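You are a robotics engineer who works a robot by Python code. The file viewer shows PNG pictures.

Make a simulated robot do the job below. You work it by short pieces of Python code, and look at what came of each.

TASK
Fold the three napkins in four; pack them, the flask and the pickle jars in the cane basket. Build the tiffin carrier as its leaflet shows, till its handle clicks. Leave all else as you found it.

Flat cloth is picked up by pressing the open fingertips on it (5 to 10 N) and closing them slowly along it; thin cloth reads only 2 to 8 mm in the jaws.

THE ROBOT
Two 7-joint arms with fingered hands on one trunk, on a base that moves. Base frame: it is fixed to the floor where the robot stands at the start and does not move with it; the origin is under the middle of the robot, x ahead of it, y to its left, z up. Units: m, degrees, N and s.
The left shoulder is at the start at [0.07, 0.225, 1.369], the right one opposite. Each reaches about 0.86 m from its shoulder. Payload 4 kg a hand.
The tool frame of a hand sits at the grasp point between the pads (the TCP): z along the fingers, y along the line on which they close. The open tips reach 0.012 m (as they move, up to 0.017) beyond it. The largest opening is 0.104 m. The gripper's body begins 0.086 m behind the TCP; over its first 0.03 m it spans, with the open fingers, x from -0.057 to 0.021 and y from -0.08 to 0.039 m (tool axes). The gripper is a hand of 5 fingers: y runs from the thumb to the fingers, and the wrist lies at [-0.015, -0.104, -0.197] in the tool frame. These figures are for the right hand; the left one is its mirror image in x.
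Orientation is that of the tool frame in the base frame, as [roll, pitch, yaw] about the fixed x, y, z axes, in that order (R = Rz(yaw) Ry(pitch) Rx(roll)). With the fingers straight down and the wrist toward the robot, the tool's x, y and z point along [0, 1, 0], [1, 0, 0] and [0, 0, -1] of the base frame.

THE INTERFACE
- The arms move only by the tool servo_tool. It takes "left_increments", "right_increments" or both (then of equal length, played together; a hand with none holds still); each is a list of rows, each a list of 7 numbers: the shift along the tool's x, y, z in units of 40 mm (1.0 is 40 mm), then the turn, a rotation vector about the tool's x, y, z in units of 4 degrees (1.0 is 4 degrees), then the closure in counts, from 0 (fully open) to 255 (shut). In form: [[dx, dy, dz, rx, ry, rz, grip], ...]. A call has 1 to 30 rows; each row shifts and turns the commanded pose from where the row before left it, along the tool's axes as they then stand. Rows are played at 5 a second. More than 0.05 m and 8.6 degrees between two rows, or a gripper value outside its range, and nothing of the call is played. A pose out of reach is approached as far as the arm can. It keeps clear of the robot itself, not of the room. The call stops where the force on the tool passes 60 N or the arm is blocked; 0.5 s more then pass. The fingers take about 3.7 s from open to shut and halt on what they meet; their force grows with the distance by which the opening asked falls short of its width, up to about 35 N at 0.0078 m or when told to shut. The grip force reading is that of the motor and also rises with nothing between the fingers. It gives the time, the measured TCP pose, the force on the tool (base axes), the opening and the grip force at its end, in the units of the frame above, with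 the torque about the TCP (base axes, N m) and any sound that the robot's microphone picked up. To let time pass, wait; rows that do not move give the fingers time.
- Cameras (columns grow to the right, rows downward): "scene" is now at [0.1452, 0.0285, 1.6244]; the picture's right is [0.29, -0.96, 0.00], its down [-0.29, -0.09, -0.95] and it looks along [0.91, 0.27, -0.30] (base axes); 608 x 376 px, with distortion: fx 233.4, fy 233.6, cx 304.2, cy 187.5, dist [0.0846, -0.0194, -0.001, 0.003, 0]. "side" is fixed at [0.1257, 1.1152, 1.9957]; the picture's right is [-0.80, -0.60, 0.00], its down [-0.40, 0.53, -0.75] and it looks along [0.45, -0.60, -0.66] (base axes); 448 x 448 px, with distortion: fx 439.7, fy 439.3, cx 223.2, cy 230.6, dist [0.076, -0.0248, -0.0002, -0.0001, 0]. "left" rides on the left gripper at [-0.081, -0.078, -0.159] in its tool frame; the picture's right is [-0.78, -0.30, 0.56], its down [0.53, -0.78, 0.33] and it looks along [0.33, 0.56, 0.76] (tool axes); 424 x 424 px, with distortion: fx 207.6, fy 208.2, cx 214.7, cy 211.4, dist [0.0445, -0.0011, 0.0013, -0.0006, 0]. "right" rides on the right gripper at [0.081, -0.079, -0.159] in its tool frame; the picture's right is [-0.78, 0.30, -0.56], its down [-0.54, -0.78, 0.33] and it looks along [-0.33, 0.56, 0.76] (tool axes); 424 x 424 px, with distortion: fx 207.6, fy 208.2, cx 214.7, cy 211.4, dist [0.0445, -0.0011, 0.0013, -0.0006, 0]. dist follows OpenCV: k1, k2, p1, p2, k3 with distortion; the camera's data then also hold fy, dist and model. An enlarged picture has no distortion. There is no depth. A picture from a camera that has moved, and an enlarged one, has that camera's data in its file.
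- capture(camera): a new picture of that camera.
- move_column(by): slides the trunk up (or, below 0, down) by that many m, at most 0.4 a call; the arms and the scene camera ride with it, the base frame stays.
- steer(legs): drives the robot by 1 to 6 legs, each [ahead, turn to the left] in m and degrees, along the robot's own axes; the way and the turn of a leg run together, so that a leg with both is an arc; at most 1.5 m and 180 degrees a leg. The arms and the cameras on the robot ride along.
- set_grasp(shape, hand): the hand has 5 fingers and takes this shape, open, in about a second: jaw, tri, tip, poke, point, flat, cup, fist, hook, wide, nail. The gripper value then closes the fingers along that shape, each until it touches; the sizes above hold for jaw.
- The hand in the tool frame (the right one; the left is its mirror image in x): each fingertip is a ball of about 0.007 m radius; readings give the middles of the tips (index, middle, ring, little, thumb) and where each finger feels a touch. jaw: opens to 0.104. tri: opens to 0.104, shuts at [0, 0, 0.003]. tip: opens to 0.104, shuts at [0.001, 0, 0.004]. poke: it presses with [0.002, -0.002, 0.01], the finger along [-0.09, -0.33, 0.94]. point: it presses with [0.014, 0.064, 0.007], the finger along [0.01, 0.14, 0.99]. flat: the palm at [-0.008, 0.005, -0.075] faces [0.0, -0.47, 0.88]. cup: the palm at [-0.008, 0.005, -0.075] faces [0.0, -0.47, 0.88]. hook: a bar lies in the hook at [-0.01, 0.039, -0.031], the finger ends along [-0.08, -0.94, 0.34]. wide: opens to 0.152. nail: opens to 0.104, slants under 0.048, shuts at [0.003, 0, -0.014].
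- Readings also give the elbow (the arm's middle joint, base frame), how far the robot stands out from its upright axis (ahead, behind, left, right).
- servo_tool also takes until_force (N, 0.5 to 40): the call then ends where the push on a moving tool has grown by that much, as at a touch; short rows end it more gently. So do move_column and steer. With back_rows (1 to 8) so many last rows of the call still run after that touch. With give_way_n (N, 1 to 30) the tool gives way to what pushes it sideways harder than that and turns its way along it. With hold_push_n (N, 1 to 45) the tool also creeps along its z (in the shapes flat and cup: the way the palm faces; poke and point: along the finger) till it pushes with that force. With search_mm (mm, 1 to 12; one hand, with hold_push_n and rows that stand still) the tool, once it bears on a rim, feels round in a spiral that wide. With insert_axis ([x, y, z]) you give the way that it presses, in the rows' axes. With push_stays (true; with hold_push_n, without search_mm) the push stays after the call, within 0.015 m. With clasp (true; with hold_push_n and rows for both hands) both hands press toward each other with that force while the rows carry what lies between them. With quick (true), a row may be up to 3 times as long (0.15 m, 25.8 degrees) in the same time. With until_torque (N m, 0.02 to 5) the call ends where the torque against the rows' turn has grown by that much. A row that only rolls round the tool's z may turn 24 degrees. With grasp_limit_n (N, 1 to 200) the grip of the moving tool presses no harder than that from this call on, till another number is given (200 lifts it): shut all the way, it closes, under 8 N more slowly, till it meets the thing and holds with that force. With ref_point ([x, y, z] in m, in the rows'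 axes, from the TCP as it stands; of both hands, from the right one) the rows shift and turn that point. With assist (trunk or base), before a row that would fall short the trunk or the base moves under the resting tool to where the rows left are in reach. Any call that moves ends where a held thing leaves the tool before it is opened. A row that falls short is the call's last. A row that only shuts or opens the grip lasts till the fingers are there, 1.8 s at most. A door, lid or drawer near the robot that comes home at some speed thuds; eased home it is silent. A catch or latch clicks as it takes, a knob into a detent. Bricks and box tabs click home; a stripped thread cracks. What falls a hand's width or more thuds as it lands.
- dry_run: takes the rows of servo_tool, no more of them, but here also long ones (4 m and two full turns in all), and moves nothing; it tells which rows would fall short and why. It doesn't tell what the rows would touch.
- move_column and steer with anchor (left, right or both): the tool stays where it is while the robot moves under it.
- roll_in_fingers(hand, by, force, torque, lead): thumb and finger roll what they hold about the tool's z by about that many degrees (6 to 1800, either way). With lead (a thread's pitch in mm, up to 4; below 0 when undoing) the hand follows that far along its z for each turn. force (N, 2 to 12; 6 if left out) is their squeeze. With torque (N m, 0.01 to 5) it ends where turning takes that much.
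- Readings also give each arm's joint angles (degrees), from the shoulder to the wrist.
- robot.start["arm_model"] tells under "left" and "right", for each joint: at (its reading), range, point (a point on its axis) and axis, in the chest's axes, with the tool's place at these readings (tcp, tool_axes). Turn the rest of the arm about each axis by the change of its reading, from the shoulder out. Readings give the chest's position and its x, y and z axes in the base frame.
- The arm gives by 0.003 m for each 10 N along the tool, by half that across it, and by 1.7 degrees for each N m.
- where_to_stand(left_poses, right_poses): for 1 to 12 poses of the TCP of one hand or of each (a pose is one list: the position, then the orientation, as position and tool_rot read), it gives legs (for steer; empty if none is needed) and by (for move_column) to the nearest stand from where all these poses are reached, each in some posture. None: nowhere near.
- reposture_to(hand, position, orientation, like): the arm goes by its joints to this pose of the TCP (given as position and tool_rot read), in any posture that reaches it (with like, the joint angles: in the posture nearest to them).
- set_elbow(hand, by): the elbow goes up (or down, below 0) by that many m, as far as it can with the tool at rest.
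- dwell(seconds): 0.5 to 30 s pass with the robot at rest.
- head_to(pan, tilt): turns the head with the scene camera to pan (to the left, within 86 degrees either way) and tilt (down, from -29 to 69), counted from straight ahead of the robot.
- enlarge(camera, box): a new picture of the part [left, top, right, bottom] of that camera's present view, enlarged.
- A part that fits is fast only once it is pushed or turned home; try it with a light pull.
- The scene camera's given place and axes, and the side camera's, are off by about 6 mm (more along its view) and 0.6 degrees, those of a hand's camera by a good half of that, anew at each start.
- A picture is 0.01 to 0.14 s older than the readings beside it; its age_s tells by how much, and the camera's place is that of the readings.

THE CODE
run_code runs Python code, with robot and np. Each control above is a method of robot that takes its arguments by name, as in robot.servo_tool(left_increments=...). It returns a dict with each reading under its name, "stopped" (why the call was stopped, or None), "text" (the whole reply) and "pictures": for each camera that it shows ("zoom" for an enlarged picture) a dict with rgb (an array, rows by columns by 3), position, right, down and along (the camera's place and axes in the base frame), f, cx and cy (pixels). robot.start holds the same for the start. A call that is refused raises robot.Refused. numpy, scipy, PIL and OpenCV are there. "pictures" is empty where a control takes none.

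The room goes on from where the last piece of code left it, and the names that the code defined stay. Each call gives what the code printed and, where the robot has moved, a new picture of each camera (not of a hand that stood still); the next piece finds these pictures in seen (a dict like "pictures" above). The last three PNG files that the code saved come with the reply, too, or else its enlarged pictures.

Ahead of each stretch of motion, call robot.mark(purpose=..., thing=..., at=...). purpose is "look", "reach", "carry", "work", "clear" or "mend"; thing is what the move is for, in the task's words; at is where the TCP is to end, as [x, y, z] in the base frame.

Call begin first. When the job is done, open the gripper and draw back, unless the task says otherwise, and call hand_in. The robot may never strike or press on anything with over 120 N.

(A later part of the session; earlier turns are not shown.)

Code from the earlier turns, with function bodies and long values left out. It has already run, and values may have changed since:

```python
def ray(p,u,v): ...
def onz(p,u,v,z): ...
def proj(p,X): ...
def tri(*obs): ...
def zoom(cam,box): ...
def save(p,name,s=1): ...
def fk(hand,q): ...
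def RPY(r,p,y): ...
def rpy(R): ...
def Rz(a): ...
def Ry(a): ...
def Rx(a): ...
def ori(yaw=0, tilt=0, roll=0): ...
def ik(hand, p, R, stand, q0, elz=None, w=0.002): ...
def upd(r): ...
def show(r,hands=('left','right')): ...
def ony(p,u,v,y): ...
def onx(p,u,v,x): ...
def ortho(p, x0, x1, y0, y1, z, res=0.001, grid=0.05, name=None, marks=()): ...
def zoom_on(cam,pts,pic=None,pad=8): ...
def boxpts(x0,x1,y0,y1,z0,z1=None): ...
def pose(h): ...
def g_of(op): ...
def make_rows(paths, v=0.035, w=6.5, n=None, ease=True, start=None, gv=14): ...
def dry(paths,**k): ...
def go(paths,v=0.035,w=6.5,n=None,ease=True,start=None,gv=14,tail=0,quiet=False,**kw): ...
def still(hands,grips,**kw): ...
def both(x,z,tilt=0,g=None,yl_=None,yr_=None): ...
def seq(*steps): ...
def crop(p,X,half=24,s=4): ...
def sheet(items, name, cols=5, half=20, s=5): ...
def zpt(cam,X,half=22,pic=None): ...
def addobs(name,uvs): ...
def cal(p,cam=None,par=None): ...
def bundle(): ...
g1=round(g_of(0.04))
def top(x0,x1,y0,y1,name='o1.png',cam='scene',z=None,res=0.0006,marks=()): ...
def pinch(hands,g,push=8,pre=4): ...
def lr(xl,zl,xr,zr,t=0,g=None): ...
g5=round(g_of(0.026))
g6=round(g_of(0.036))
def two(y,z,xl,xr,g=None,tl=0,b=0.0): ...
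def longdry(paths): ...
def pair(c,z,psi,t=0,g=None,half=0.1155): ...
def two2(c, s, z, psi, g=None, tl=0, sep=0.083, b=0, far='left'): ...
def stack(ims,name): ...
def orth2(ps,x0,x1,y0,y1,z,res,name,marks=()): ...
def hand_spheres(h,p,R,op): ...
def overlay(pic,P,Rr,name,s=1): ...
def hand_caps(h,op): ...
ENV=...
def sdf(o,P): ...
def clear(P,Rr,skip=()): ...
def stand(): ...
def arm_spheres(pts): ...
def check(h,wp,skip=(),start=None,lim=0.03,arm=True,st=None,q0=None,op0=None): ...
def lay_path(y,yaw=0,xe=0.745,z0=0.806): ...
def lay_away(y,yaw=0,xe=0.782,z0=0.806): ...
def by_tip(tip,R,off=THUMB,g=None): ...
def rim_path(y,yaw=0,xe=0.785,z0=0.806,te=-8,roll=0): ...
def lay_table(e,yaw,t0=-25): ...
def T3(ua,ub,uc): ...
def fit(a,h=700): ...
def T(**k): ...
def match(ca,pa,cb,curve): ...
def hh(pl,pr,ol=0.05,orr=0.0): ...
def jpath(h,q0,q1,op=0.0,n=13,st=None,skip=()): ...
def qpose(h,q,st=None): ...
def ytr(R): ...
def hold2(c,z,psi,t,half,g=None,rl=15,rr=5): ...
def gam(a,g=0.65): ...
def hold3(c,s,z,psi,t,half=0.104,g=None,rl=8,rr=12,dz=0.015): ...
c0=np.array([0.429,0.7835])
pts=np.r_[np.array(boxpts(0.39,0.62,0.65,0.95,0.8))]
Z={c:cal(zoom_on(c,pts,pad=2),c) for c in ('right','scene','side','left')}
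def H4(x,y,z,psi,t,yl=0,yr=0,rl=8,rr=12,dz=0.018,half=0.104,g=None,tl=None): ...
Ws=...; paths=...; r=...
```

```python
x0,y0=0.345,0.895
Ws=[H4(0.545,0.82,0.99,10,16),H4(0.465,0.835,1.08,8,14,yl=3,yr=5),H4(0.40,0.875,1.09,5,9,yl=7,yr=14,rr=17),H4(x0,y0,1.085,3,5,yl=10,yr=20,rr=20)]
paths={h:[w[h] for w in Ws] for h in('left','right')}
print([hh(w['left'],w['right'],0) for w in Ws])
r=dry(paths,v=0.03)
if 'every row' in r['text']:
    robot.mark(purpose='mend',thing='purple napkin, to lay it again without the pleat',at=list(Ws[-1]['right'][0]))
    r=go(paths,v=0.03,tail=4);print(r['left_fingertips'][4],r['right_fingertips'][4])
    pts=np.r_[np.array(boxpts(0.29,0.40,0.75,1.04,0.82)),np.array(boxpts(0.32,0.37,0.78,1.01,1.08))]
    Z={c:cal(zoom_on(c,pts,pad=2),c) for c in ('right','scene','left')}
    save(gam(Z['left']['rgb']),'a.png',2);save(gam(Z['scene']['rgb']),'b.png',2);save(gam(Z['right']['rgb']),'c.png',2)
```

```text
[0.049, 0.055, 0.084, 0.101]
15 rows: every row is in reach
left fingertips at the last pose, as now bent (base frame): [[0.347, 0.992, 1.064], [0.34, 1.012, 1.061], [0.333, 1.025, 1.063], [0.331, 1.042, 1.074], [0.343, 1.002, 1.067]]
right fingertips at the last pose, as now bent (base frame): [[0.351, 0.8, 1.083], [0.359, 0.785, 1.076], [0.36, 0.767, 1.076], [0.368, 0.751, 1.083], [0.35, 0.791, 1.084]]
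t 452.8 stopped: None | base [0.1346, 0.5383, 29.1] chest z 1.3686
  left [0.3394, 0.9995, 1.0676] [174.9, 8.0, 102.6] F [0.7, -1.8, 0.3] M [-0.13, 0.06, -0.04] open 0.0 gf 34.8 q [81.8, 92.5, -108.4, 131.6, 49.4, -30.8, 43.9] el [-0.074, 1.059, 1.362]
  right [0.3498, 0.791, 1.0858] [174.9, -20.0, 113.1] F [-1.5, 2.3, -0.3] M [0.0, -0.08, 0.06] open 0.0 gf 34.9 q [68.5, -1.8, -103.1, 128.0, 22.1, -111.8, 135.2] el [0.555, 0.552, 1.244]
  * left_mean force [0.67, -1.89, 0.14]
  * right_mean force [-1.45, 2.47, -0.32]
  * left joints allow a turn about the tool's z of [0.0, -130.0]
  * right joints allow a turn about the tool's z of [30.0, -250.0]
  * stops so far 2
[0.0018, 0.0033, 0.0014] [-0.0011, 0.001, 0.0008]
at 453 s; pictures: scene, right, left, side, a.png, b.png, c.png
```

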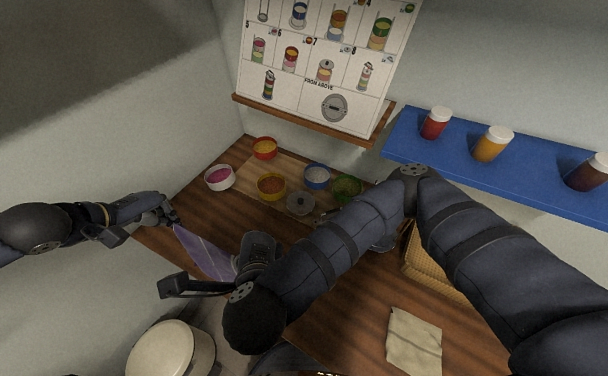

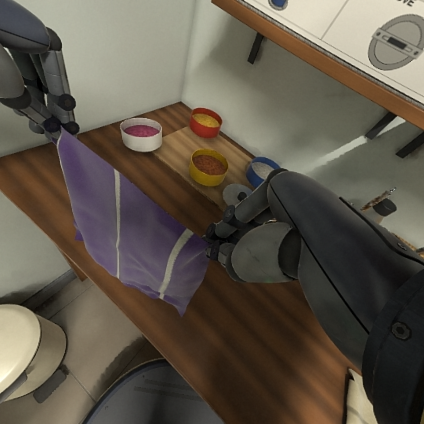

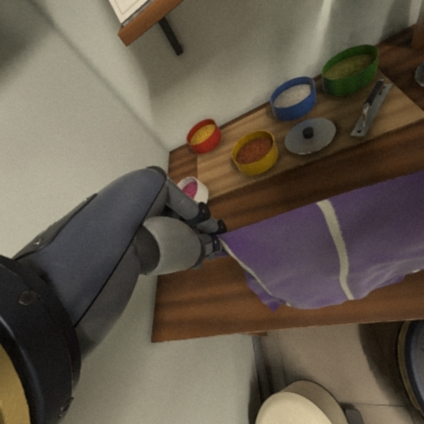

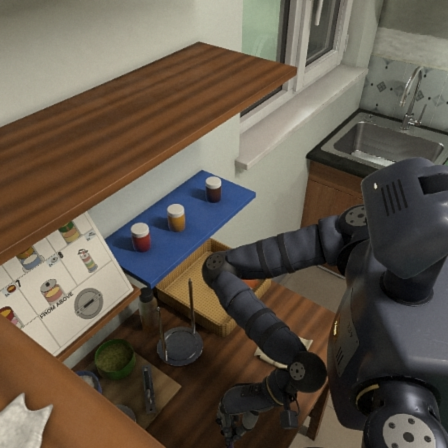

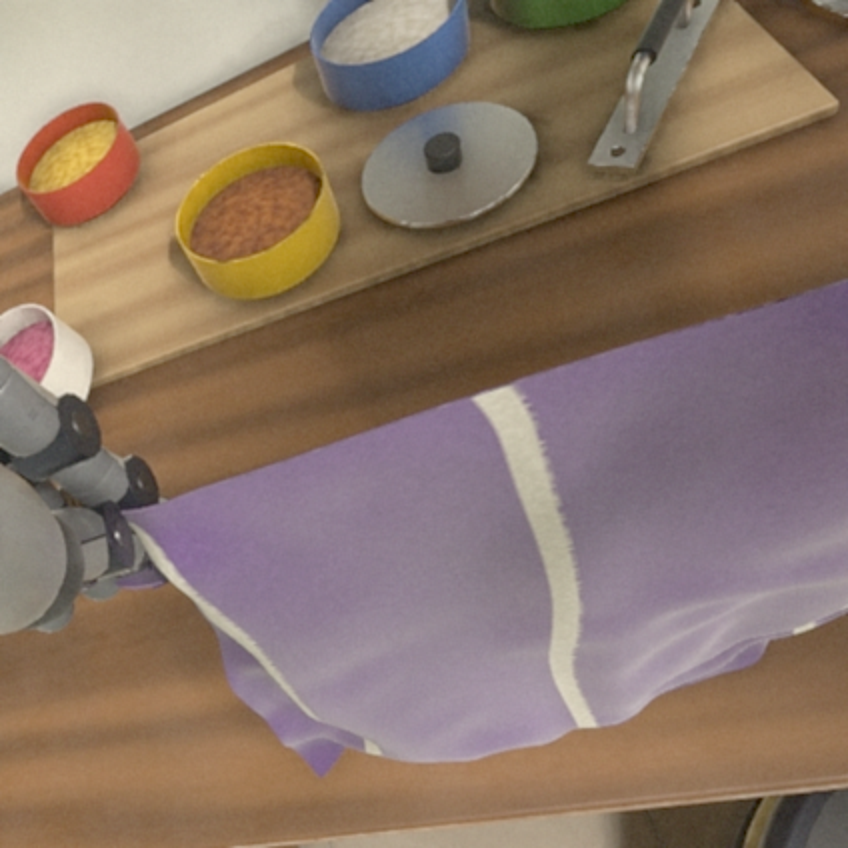

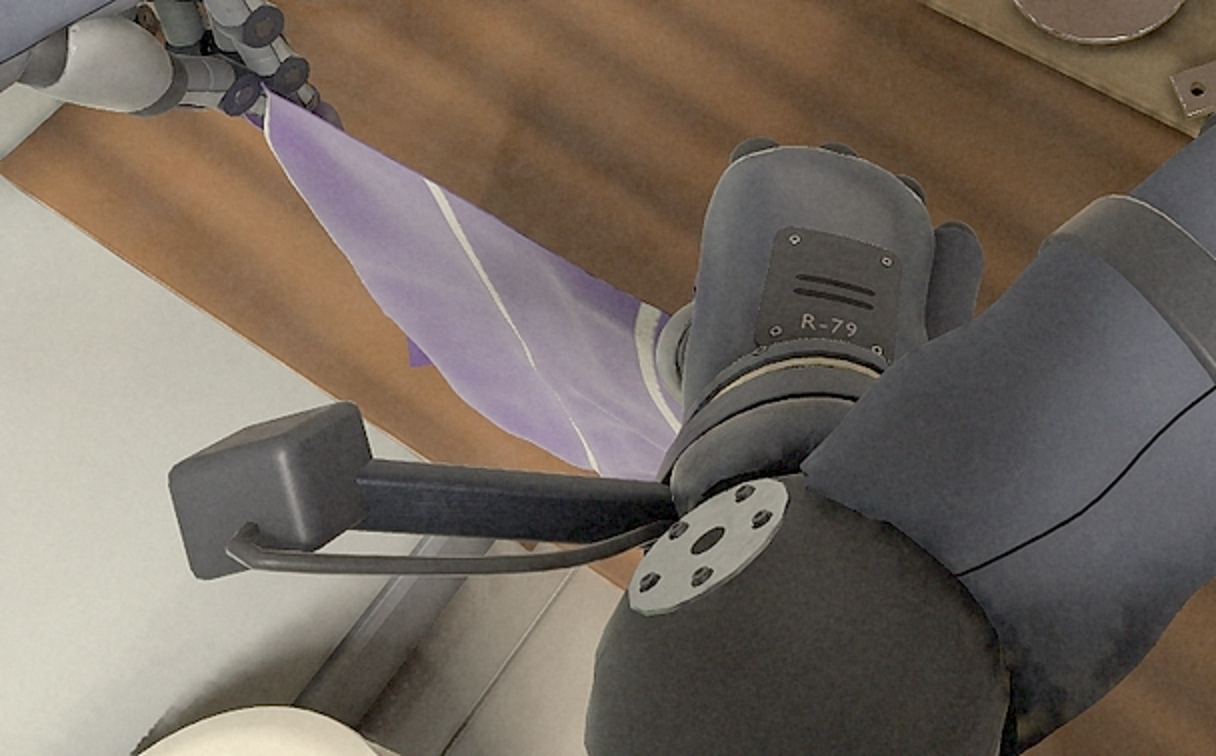

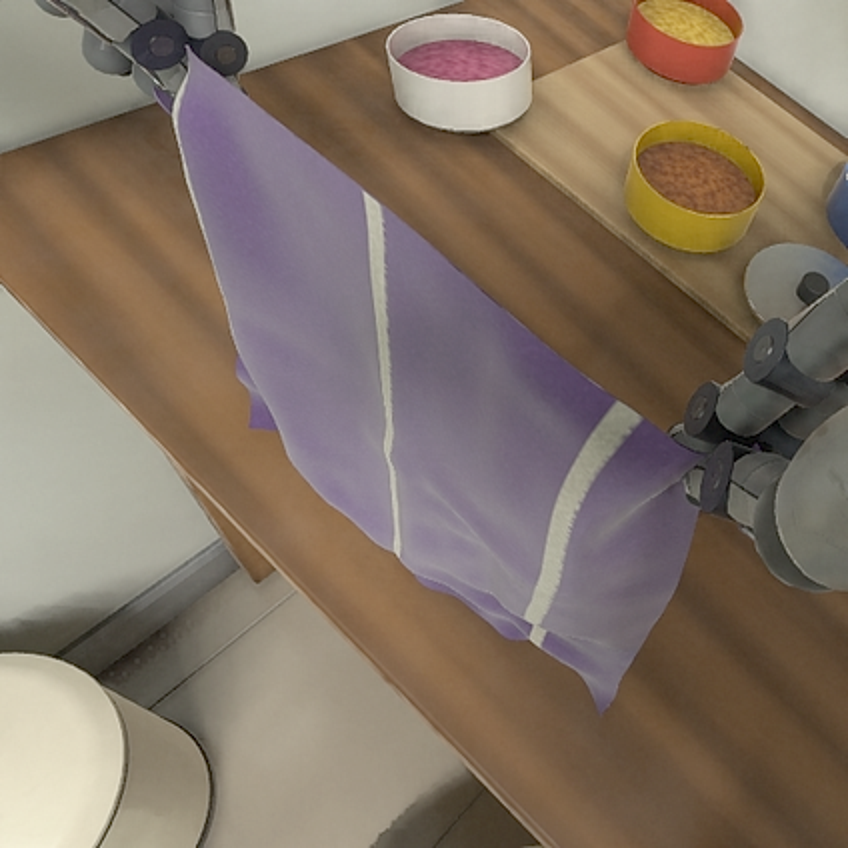

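```python
Wf=[H4(x0+0.035,y0,1.056,3,7,yl=10,yr=12,rr=17),H4(0.44,y0-0.005,1.028,3,11,yl=6,yr=4,rr=14),H4(0.505,y0-0.012,0.99,3,14,yl=3,tl=12),H4(0.56,y0-0.018,0.943,3,16,tl=10),H4(0.589,y0-0.022,0.898,3,16,tl=8)]
paths={h:[w[h] for w in Wf] for h in('left','right')}
print([hh(w['left'],w['right'],0) for w in Wf]);check('left',paths['left'],lim=0.05);check('right',paths['right'],lim=0.05)
r=dry(paths,v=0.025)
if 'every row' in r['text']:
    robot.mark(purpose='work',thing='purple napkin, first fold',at=list(Wf[-1]['right'][0]))
    r=go(paths,v=0.025,tail=1);print(r['left_fingertips'][4],r['right_fingertips'][4])
    pz=top(0.32,0.64,0.70,1.06);save(gam(pz['rgb']),'a.png',2)
```

```text
[0.077, 0.055, 0.045, 0.05, 0.051]
{'tyel': (0.034, [0.584, 0.977, 0.88])} ik miss 0.0 q [  68.   36. -113.   73.   29.   -9.   69.]
{'handle': (0.042, [0.594, 0.769, 0.898])} ik miss 0.0 q [  62.   11. -116.   90.   10.  -89.  140.]
15 rows: every row is in reach
left fingertips at the last pose, as now bent (base frame): [[0.59, 0.969, 0.876], [0.586, 0.99, 0.873], [0.581, 1.004, 0.875], [0.582, 1.021, 0.886], [0.588, 0.98, 0.879]]
right fingertips at the last pose, as now bent (base frame): [[0.599, 0.777, 0.895], [0.602, 0.76, 0.891], [0.596, 0.742, 0.891], [0.595, 0.725, 0.901], [0.596, 0.768, 0.896]]
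t 459.1 stopped: None | base [0.1346, 0.5383, 29.1] chest z 1.3698
  left [0.5836, 0.9778, 0.8788] [172.2, 8.2, 93.1] F [0.3, -2.2, -0.5] M [0.1, 0.07, -0.02] open 0.0 gf 34.9 q [68.2, 35.9, -114.4, 72.3, 28.0, -8.0, 71.4] el [0.219, 1.049, 1.259]
  right [0.5941, 0.7692, 0.8974] [164.1, -12.0, 93.1] F [-2.1, 1.6, -1.6] M [0.08, -0.28, 0.15] open 0.0 gf 34.9 q [59.6, 11.8, -113.1, 89.6, 7.1, -88.9, 136.8] el [0.571, 0.47, 1.198]
  * left joints allow a turn about the tool's z of [70.0, -140.0]
  * right joints allow a turn about the tool's z of [100.0, -360.0]
  * stops so far 2
[0.0025, 0.0047, 0.0016] [-0.0011, 0.001, 0.0008]
at 459 s; pictures: scene, right, left, side, o1.png, a.png
```

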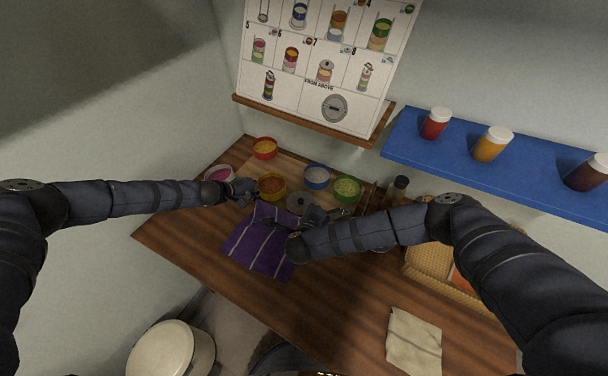

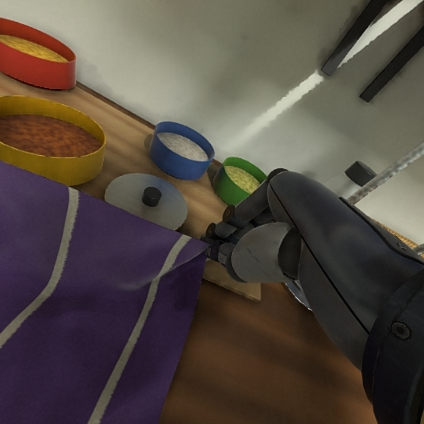

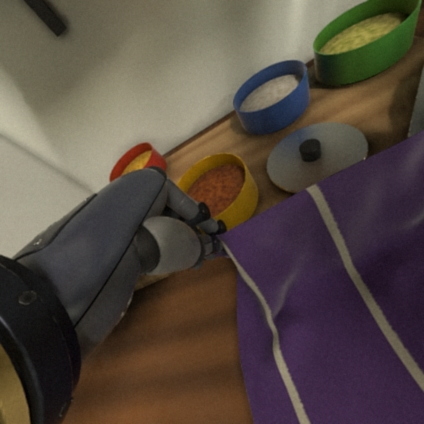

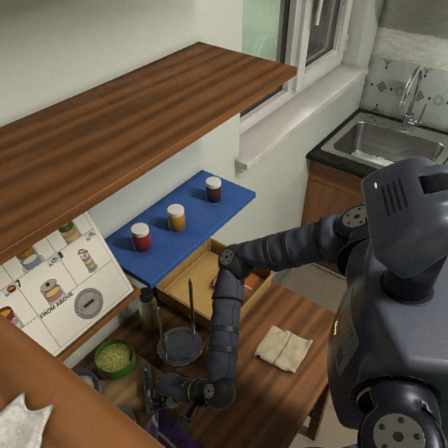

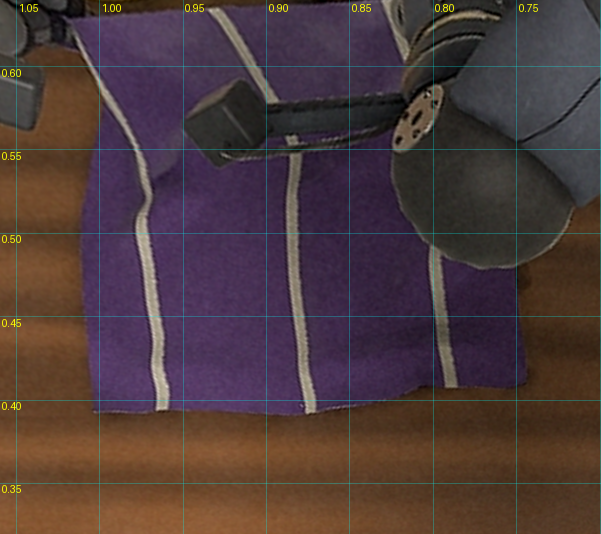

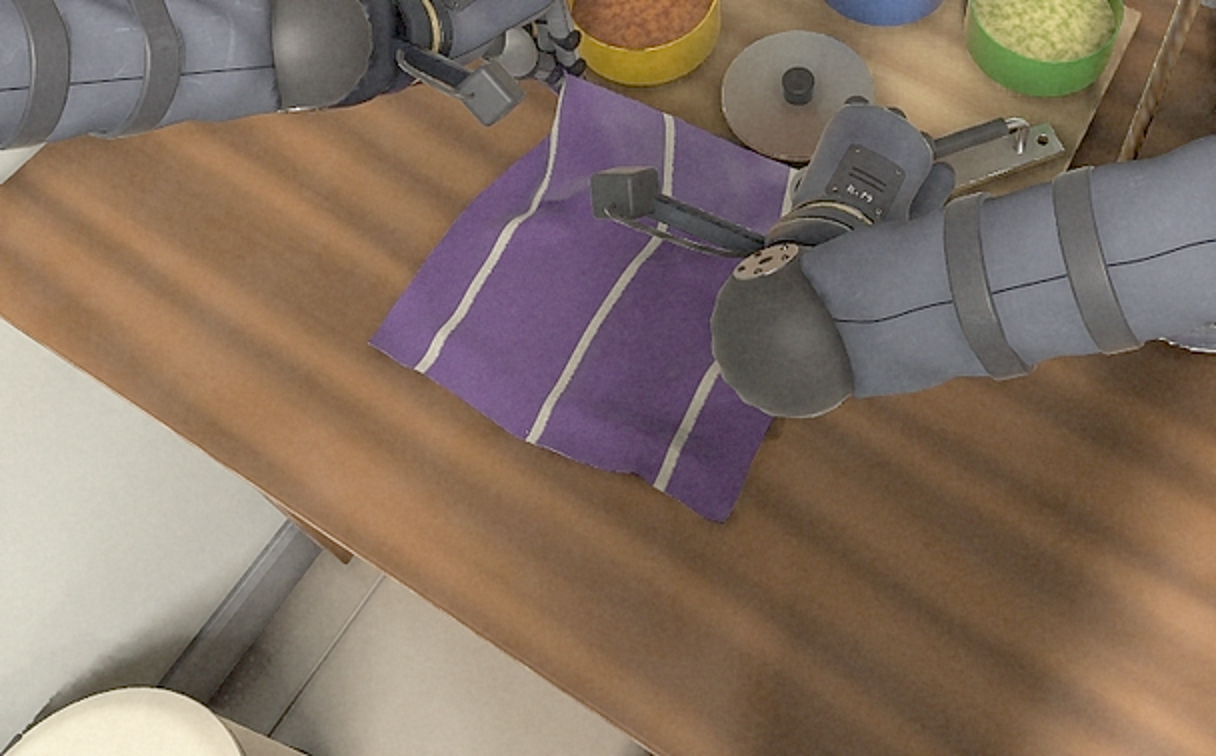

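```python
Wb=[H4(0.545,0.872,0.905,3,16,tl=10),H4(0.49,0.870,0.893,2.5,20,tl=15,dz=0.016),H4(0.445,0.869,0.863,2,25,tl=22,dz=0.013),H4(0.414,0.868,0.832,2,30,tl=28,dz=0.008,rl=6,rr=10)]
paths={h:[w[h] for w in Wb] for h in('left','right')}
print([hh(w['left'],w['right'],0) for w in Wb]);check('left',paths['left'],lim=0.05);check('right',paths['right'],lim=0.05)
r=dry(paths,v=0.022)
if 'every row' in r['text']:
    robot.mark(purpose='work',thing='purple napkin, first fold',at=list(Wb[-1]['right'][0]))
    r=go(paths,v=0.022,tail=1);print(r['left_fingertips'][4],r['right_fingertips'][4])
    pz=top(0.32,0.62,0.70,1.06)
    pts=np.r_[np.array(boxpts(0.37,0.56,0.72,1.03,0.8))]
    Z={c:cal(zoom_on(c,pts,pad=2),c) for c in ('right','left')}
    save(gam(pz['rgb']),'a.png',2);save(np.hstack([fit(gam(Z['left']['rgb']),848),fit(gam(Z['right']['rgb']),848)]),'b.png')
```

```text
[0.05, 0.046, 0.041, 0.027]
{'table': (0.01, [0.41, 0.972, 0.824]), 'tyel': (0.043, [0.574, 0.977, 0.882])} ik miss 0.0 q [ -7.  42. -31.  85. -20.   9.  58.]
{'table': (0.017, [0.418, 0.764, 0.832]), 'handle': (0.049, [0.584, 0.769, 0.9])} ik miss 0.0 q [  37.  -12. -125.   68.   -4. -112.  147.]
12 rows: every row is in reach
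left fingertips at the last pose, as now bent (base frame): [[0.418, 0.964, 0.823], [0.414, 0.984, 0.82], [0.409, 0.998, 0.82], [0.405, 1.014, 0.832], [0.416, 0.974, 0.826]]
right fingertips at the last pose, as now bent (base frame): [[0.424, 0.772, 0.831], [0.427, 0.754, 0.828], [0.419, 0.737, 0.827], [0.415, 0.721, 0.837], [0.42, 0.763, 0.831]]
t 462.1 stopped: None | base [0.1346, 0.5383, 29.1] chest z 1.3695
  left [0.4104, 0.9719, 0.8237] [151.9, 6.0, 92.2] F [-0.1, 0.5, 1.6] M [-0.12, 0.19, -0.22] open 0.0 gf 35.3 q [-7.7, 40.8, -29.0, 85.2, -26.5, 9.3, 64.2] el [-0.033, 0.942, 1.114]
  right [0.4182, 0.7644, 0.8318] [150.0, -10.2, 92.1] F [2.0, -0.3, -1.5] M [0.1, 0.12, 0.28] open 0.0 gf 35.0 q [25.5, -6.3, -107.0, 68.5, -28.2, -107.9, 133.8] el [0.395, 0.491, 1.073]
  * left joints allow a turn about the tool's z of [250.0, -110.0]
  * right joints allow a turn about the tool's z of [0.0, -160.0]
  * stops so far 2
[0.0014, 0.0048, 0.0009] [-0.0015, 0.0006, 0.0005]
at 462 s; pictures: scene, right, left, side, o1.png, a.png, b.png
```

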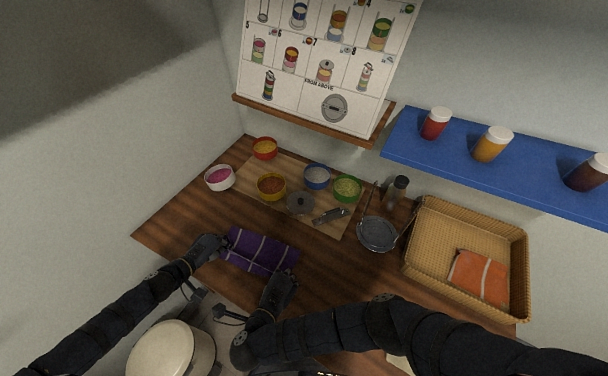

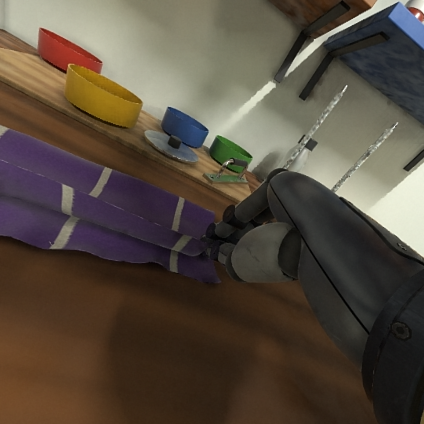

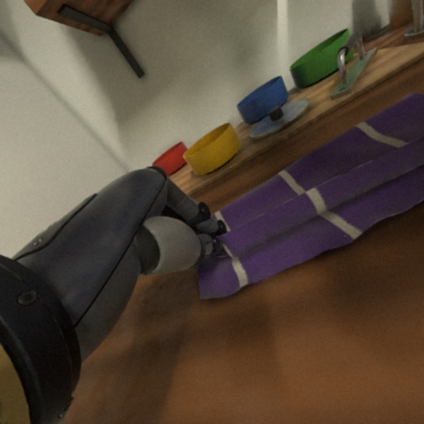

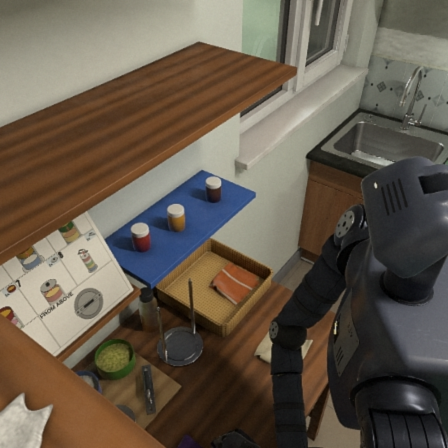

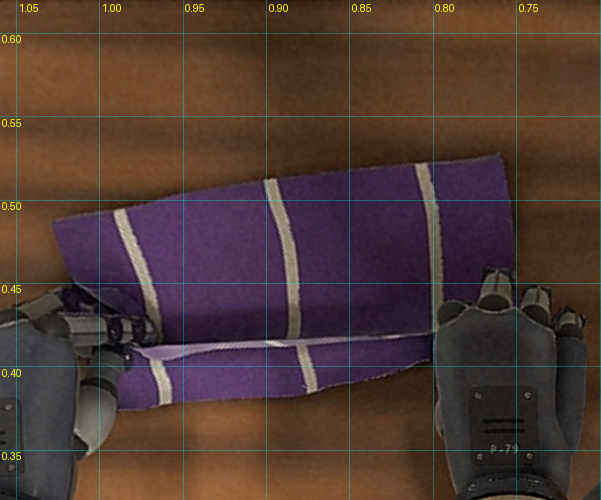

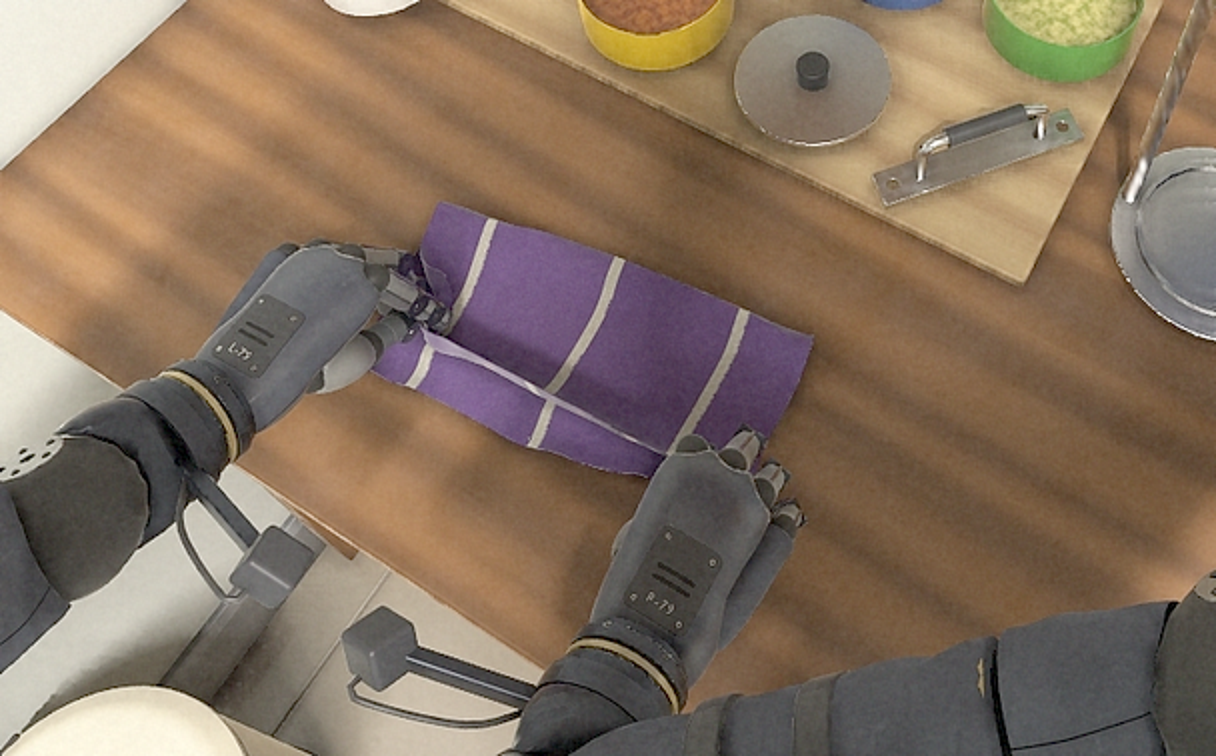

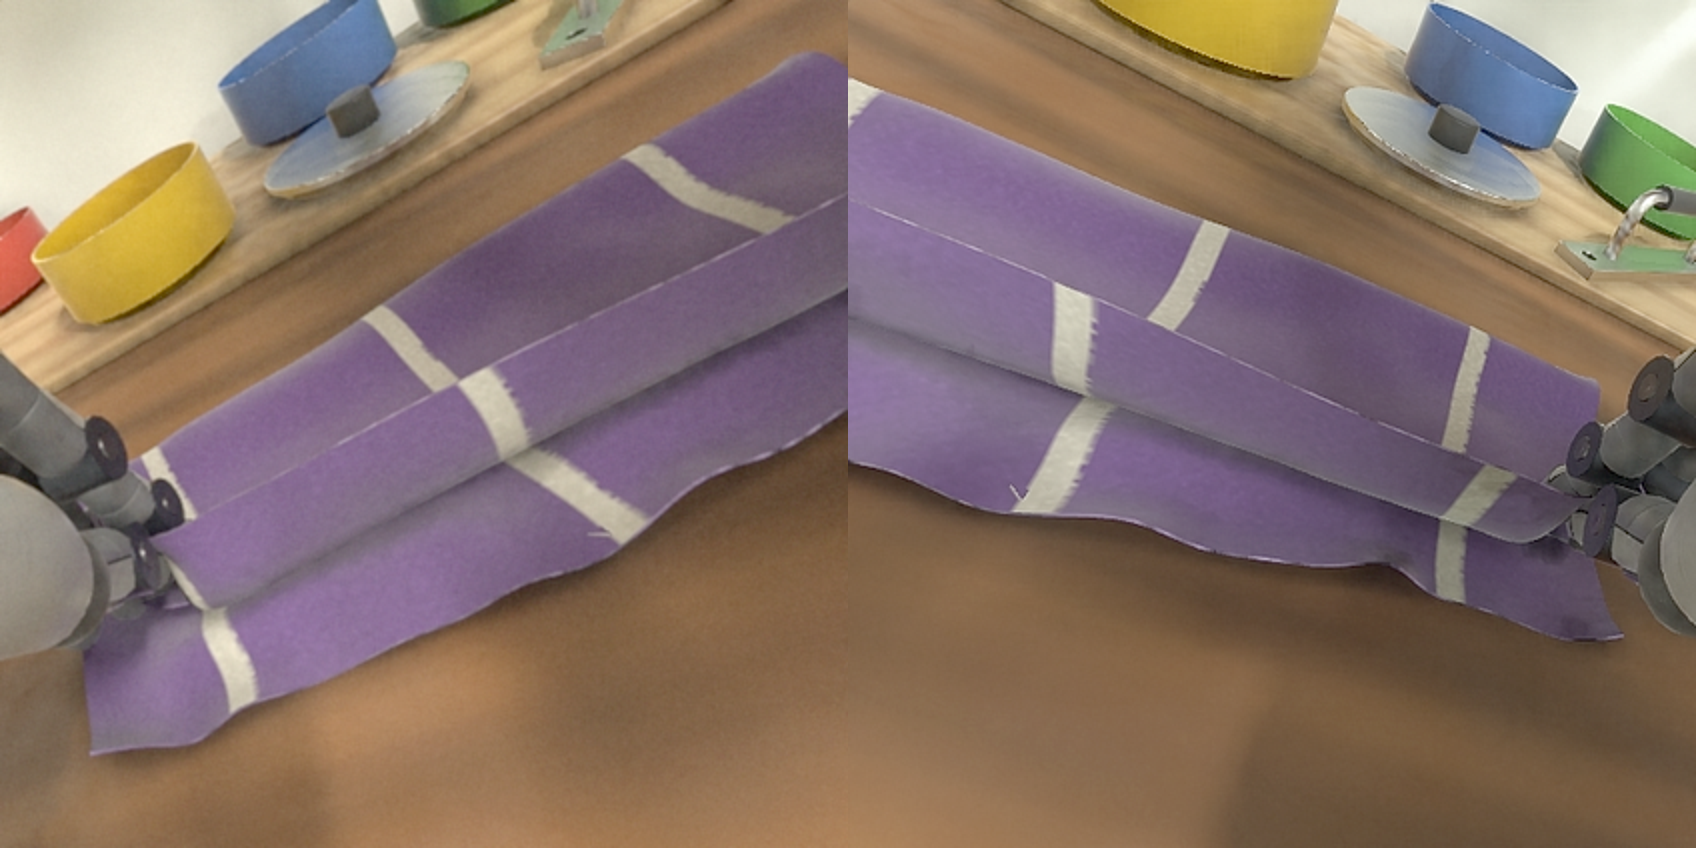

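```python
Wb=[H4(0.396,0.868,0.828,3.5,42,tl=40,dz=0.003,rl=6,rr=10,yl=-9,yr=7),
    H4(0.388,0.868,0.832,3.5,42,tl=40,dz=0.003,rl=6,rr=10,yl=-9,yr=7,g=g_of(0.014)),
    H4(0.362,0.868,0.840,3.5,36,tl=35,dz=0.003,rl=6,rr=10,yl=-12,yr=10,g=g5,half=0.106),
    H4(0.36,0.868,0.875,3.5,24,tl=22,dz=0.0,rl=6,rr=10,yl=-25,yr=25,g=g6,half=0.12),
    H4(0.40,0.868,0.92,3.5,8,tl=8,dz=0.0,rl=0,rr=0,yl=-55,yr=55,g=g1,half=0.14)]
paths={h:[w[h] for w in Wb] for h in('left','right')}
print([hh(w['left'],w['right'],0.03,0.03) for w in Wb]);check('left',paths['left'],lim=0.05);check('right',paths['right'],lim=0.05)
r=dry(paths,v=0.025,gv=16)
if 'every row' in r['text'] and min(hh(w['left'],w['right'],0.03,0.03) for w in Wb)>0.02:
    robot.mark(purpose='work',thing='purple napkin, first fold',at=list(Wb[0]['right'][0]))
    go({h:p[:1] for h,p in paths.items()},v=0.012,w=5,quiet=True)
    robot.mark(purpose='clear',thing='purple napkin',at=list(Wb[-1]['right'][0]))
    r=go({h:p[1:] for h,p in paths.items()},v=0.02,gv=12)
    pz=top(0.32,0.62,0.70,1.06);save(gam(pz['rgb']),'a.png',2)
```

```text
[0.067, 0.067, 0.092, 0.195, 0.189]
{'table': (0.009, [0.406, 0.972, 0.824])} ik miss 0.0 q [ 32.  59. -56.  84. -66.  54.  96.]
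{'table': (0.012, [0.397, 0.764, 0.831])} ik miss 0.0 q [  59.   20. -120.  119.   -4.  -76.   98.]
17 rows: every row is in reach
left fingertips at the last pose, as now bent (base frame): [[0.389, 0.998, 0.917], [0.404, 1.013, 0.916], [0.413, 1.024, 0.92], [0.425, 1.033, 0.933], [0.396, 1.005, 0.92]]
right fingertips at the last pose, as now bent (base frame): [[0.405, 0.736, 0.916], [0.421, 0.728, 0.915], [0.432, 0.714, 0.92], [0.444, 0.707, 0.933], [0.411, 0.728, 0.919]]
t 468.0 stopped: None | base [0.1346, 0.5382, 29.1] chest z 1.3696
  left [0.3915, 1.0088, 0.9198] [172.4, -0.1, 38.6] F [-1.6, 0.7, 0.0] M [-0.21, -0.2, -0.05] open 0.0403 gf 0.1 q [32.0, 59.5, -56.7, 84.5, -66.9, 53.7, 96.1] el [0.041, 1.061, 1.221]
  right [0.4089, 0.727, 0.9203] [171.9, 0.0, 148.4] F [-2.6, 1.3, -0.6] M [-0.1, -0.29, -0.11] open 0.0391 gf 0.0 q [31.5, 27.2, -91.5, 119.5, -10.9, -72.3, 69.6] el [0.507, 0.338, 1.111]
  * left joints allow a turn about the tool's z of [250.0, -30.0]
  * right joints allow a turn about the tool's z of [80.0, -90.0]
  * stops so far 2
at 468 s; pictures: scene, right, left, side, o1.png, a.png
```

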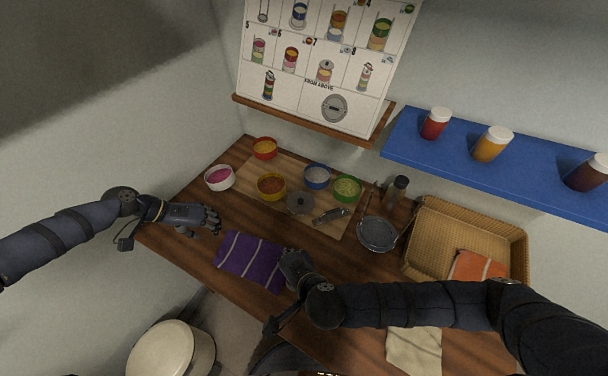

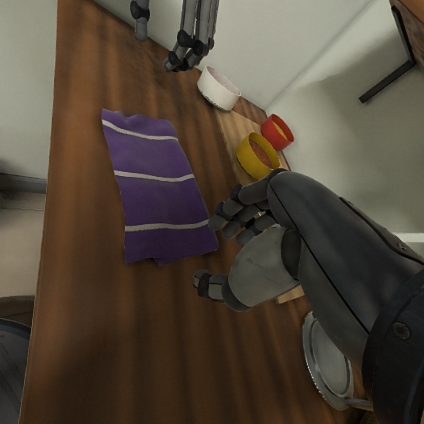

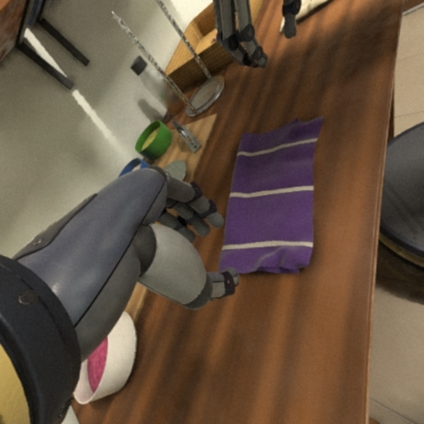

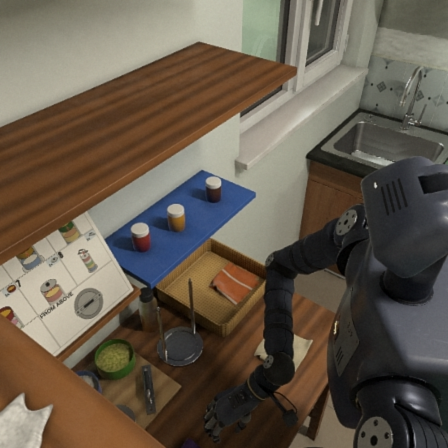

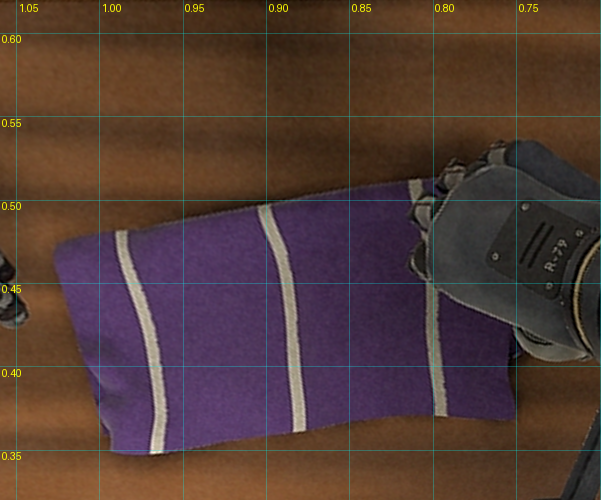

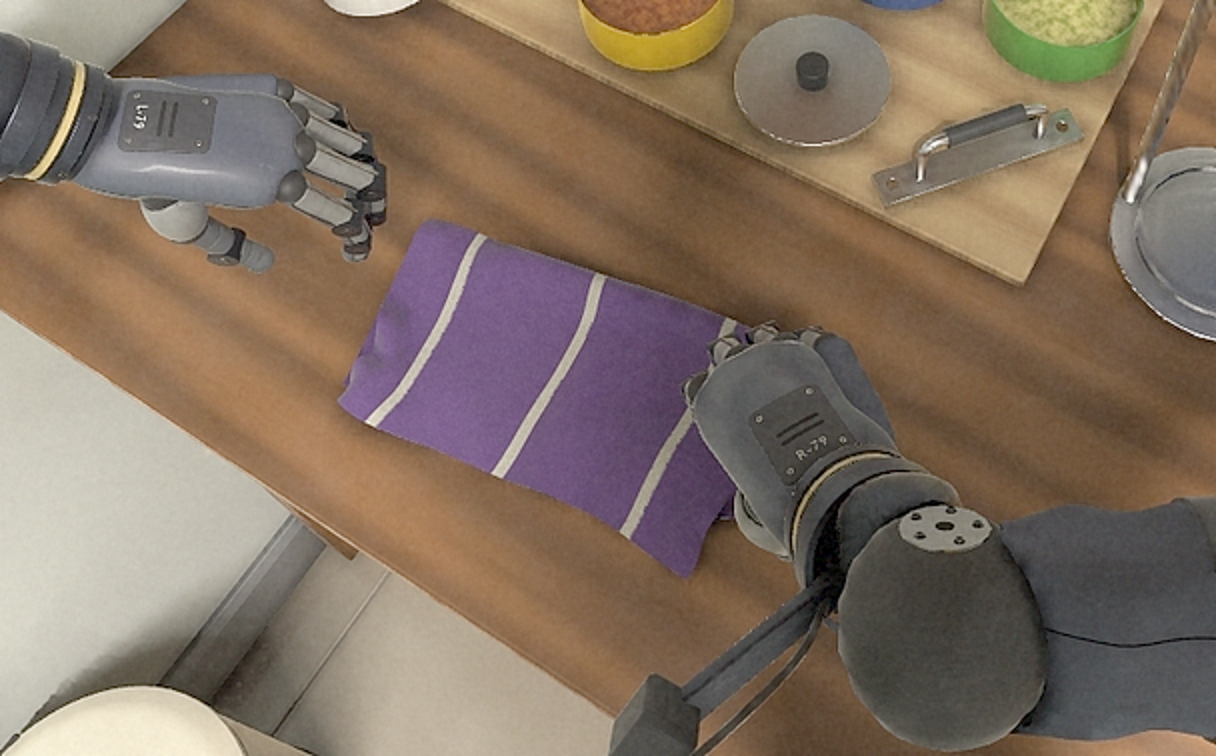

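```python
ptsR=np.array(boxpts(0.35,0.54,0.72,0.82,0.8));ptsL=np.array(boxpts(0.33,0.50,0.95,1.04,0.8))
zr=cal(zoom_on('right',ptsR,pad=4),'right');zl=cal(zoom_on('left',ptsL,pad=4),'left')
save(gam(zr['rgb']),'a.png',2);save(gam(zl['rgb']),'b.png',2)
ortho(zr,0.34,0.56,0.70,0.84,0.803,res=0.0003,name='c.png')
```

```text
at 468 s; pictures: a.png, b.png, c.png
```

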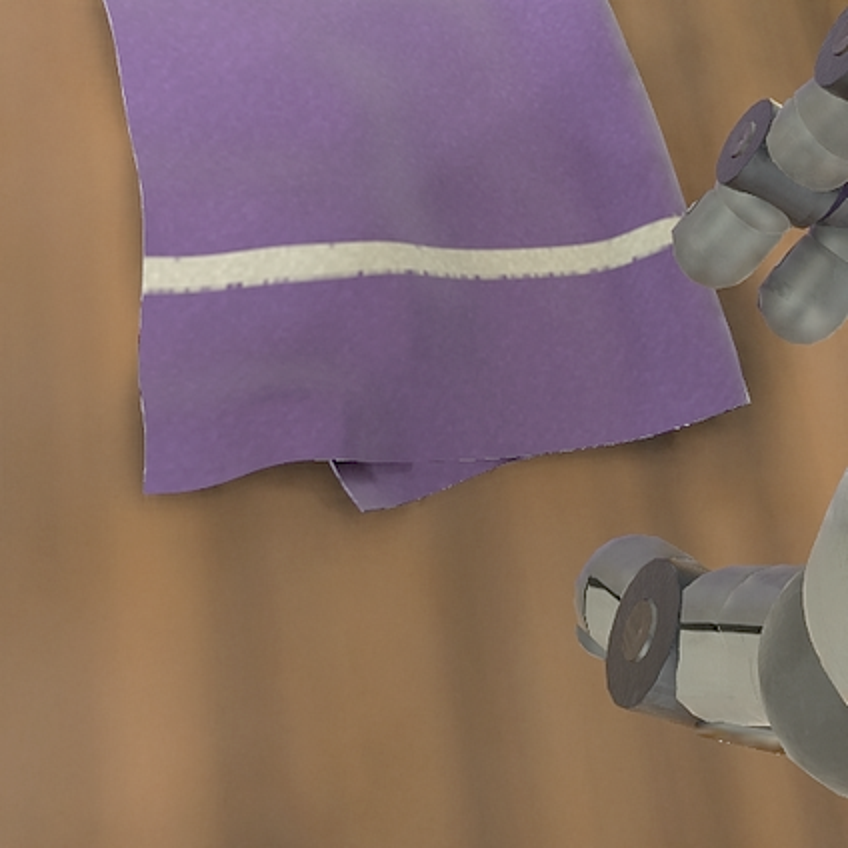

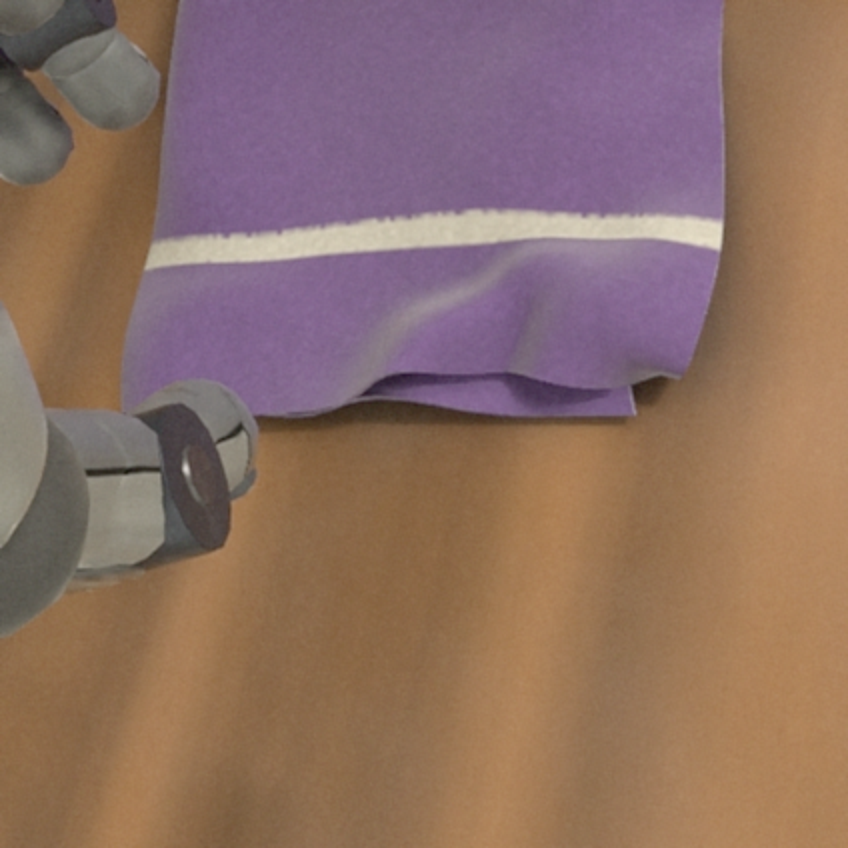

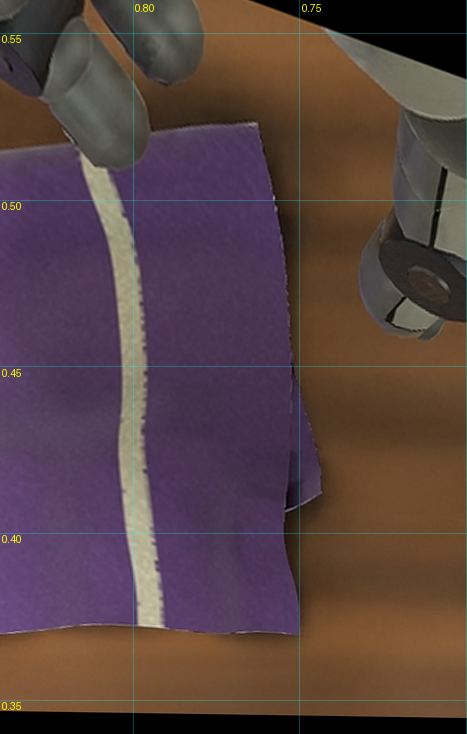

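```python
Rp=ori(92,1.0,-6)
wr=[([0.385,0.778,0.86],ori(85,2,-4),g1),([0.382,0.786,0.818],Rp,g1)]
check('right',wr,lim=0.05);print(hh(pose('left'),wr[1],0.04,0.04))
r=dry({'right':wr},v=0.03)
if 'every row' in r['text']:
    robot.mark(purpose='mend',thing='purple napkin, overhanging corner',at=wr[-1][0])
    go({'right':wr},v=0.03,quiet=True)
    pinch('right',g1,push=9)
    zr=cal(zoom_on('right',np.array(boxpts(0.34,0.47,0.73,0.90,0.8)),pad=4),'right');save(gam(zr['rgb']),'a.png',2)
```

```text
{'table': (0.006, [0.382, 0.786, 0.818])} ik miss 0.0 q [  42.   15. -104.   92.    7.  -44.   46.]
0.144
8 rows: every row is in reach
right fingertips at the last pose, as now bent (base frame): [[0.375, 0.812, 0.813], [0.392, 0.813, 0.815], [0.408, 0.814, 0.821], [0.422, 0.817, 0.834], [0.383, 0.76, 0.814]]
touch [([0.3816, 0.7879, 0.8123], [-0.2, -1.4, 11.2])]
t 474.0 stopped: None | base [0.1346, 0.5382, 29.1] chest z 1.3696
  right [0.382, 0.7871, 0.8118] [179.0, 6.1, -178.0] F [0.0, 3.1, 9.4] M [-0.65, 0.06, 0.07] open 0.0 gf 34.7 q [40.8, 14.2, -103.0, 90.8, 6.5, -43.7, 44.8] el [0.517, 0.425, 1.121]
  * left_mean force [-0.48, 0.38, 1.95]
  * right_mean force [-0.03, 4.08, 8.3]
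  * right_touch [None, [-0.0091, 0.0006, 0.013], None, None, None]
  * right joints allow a turn about the tool's z of [80.0, -40.0]
  * stops so far 2
[[[0.0071, -0.0026, 0.0034], [-0.0112, 0.0032, 0.0053], [-0.0284, -0.0016, 0.0001], [-0.0432, 0.0014, -0.0116], [-0.0018, 0.0003, 0.0008]]]
at 474 s; pictures: scene, right, side, a.png
```

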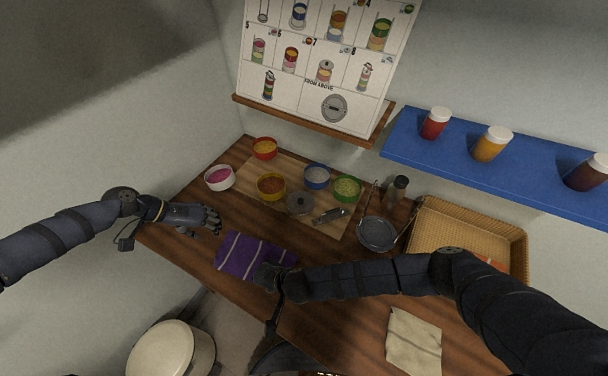

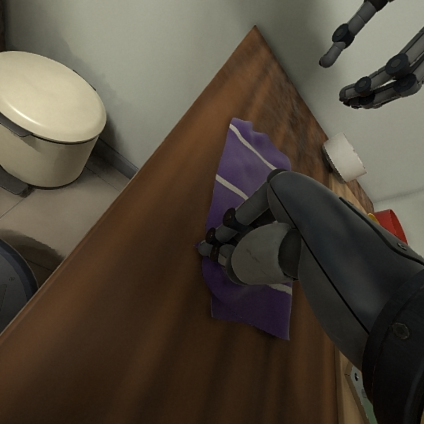

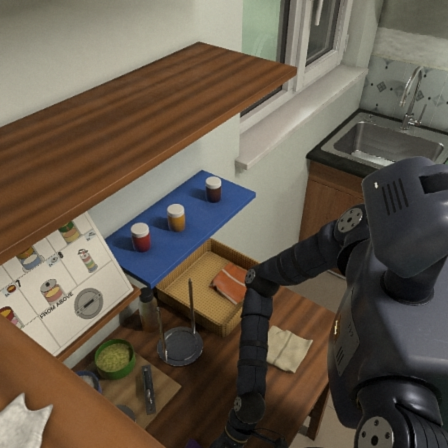

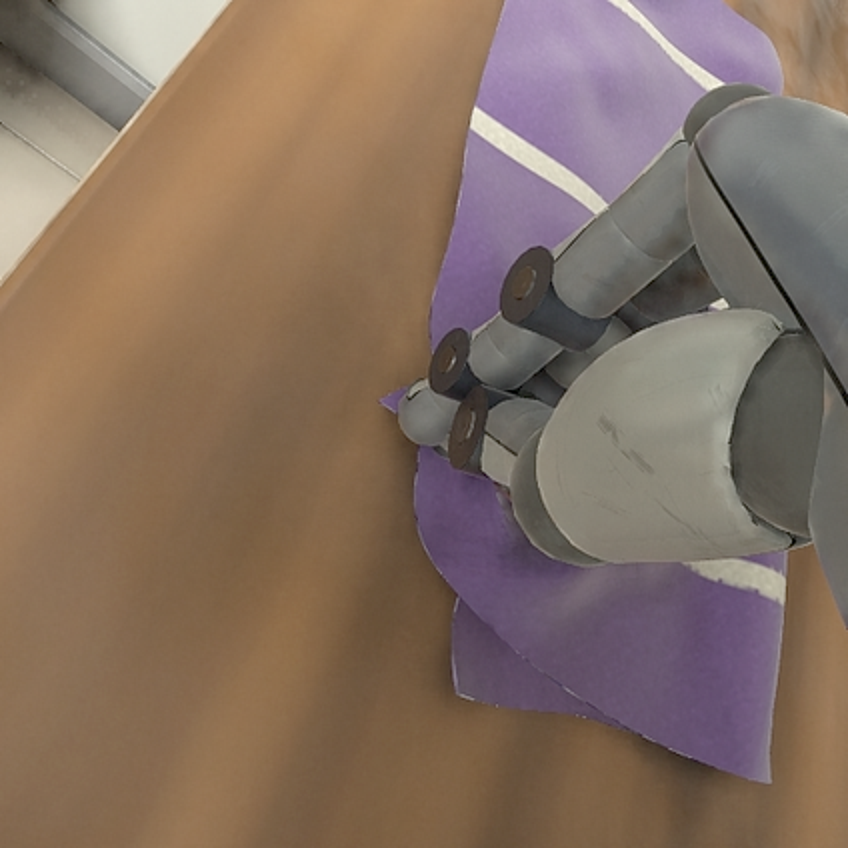

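```python
wr=[([0.386,0.785,0.84],Rp),([0.415,0.783,0.872],Rp),([0.448,0.783,0.882],Rp)]
robot.mark(purpose='mend',thing='purple napkin, overhanging corner',at=wr[-1][0])
r=go({'right':wr},v=0.018);print(r['right_fingertips'])
pts=np.r_[np.array(boxpts(0.34,0.54,0.73,0.92,0.8)),[[0.45,0.78,0.9]]]
Z={c:cal(zoom_on(c,pts,pad=2),c) for c in ('right','left','scene')}
save(gam(Z['right']['rgb']),'a.png',2);save(gam(Z['left']['rgb']),'b.png',2);save(gam(Z['scene']['rgb']),'c.png',2)
```

```text
t 476.5 stopped: None | base [0.1346, 0.5383, 29.1] chest z 1.37
  right [0.4486, 0.7824, 0.8776] [179.2, 6.1, -178.0] F [-1.6, 1.5, -0.5] M [-0.19, -0.18, 0.17] open 0.0 gf 15.6 q [52.0, 21.5, -101.8, 99.7, 19.9, -44.2, 39.1] el [0.568, 0.407, 1.173]
  * right joints allow a turn about the tool's z of [100.0, -30.0]
  * stops so far 2
[[0.0033, -0.0023, 0.0021], [-0.0112, 0.0058, 0.0069], [-0.0284, -0.0016, 0.0001], [-0.0432, 0.0014, -0.0116], [-0.0058, -0.0007, 0.001]]
at 477 s; pictures: scene, right, side, a.png, b.png, c.png
```

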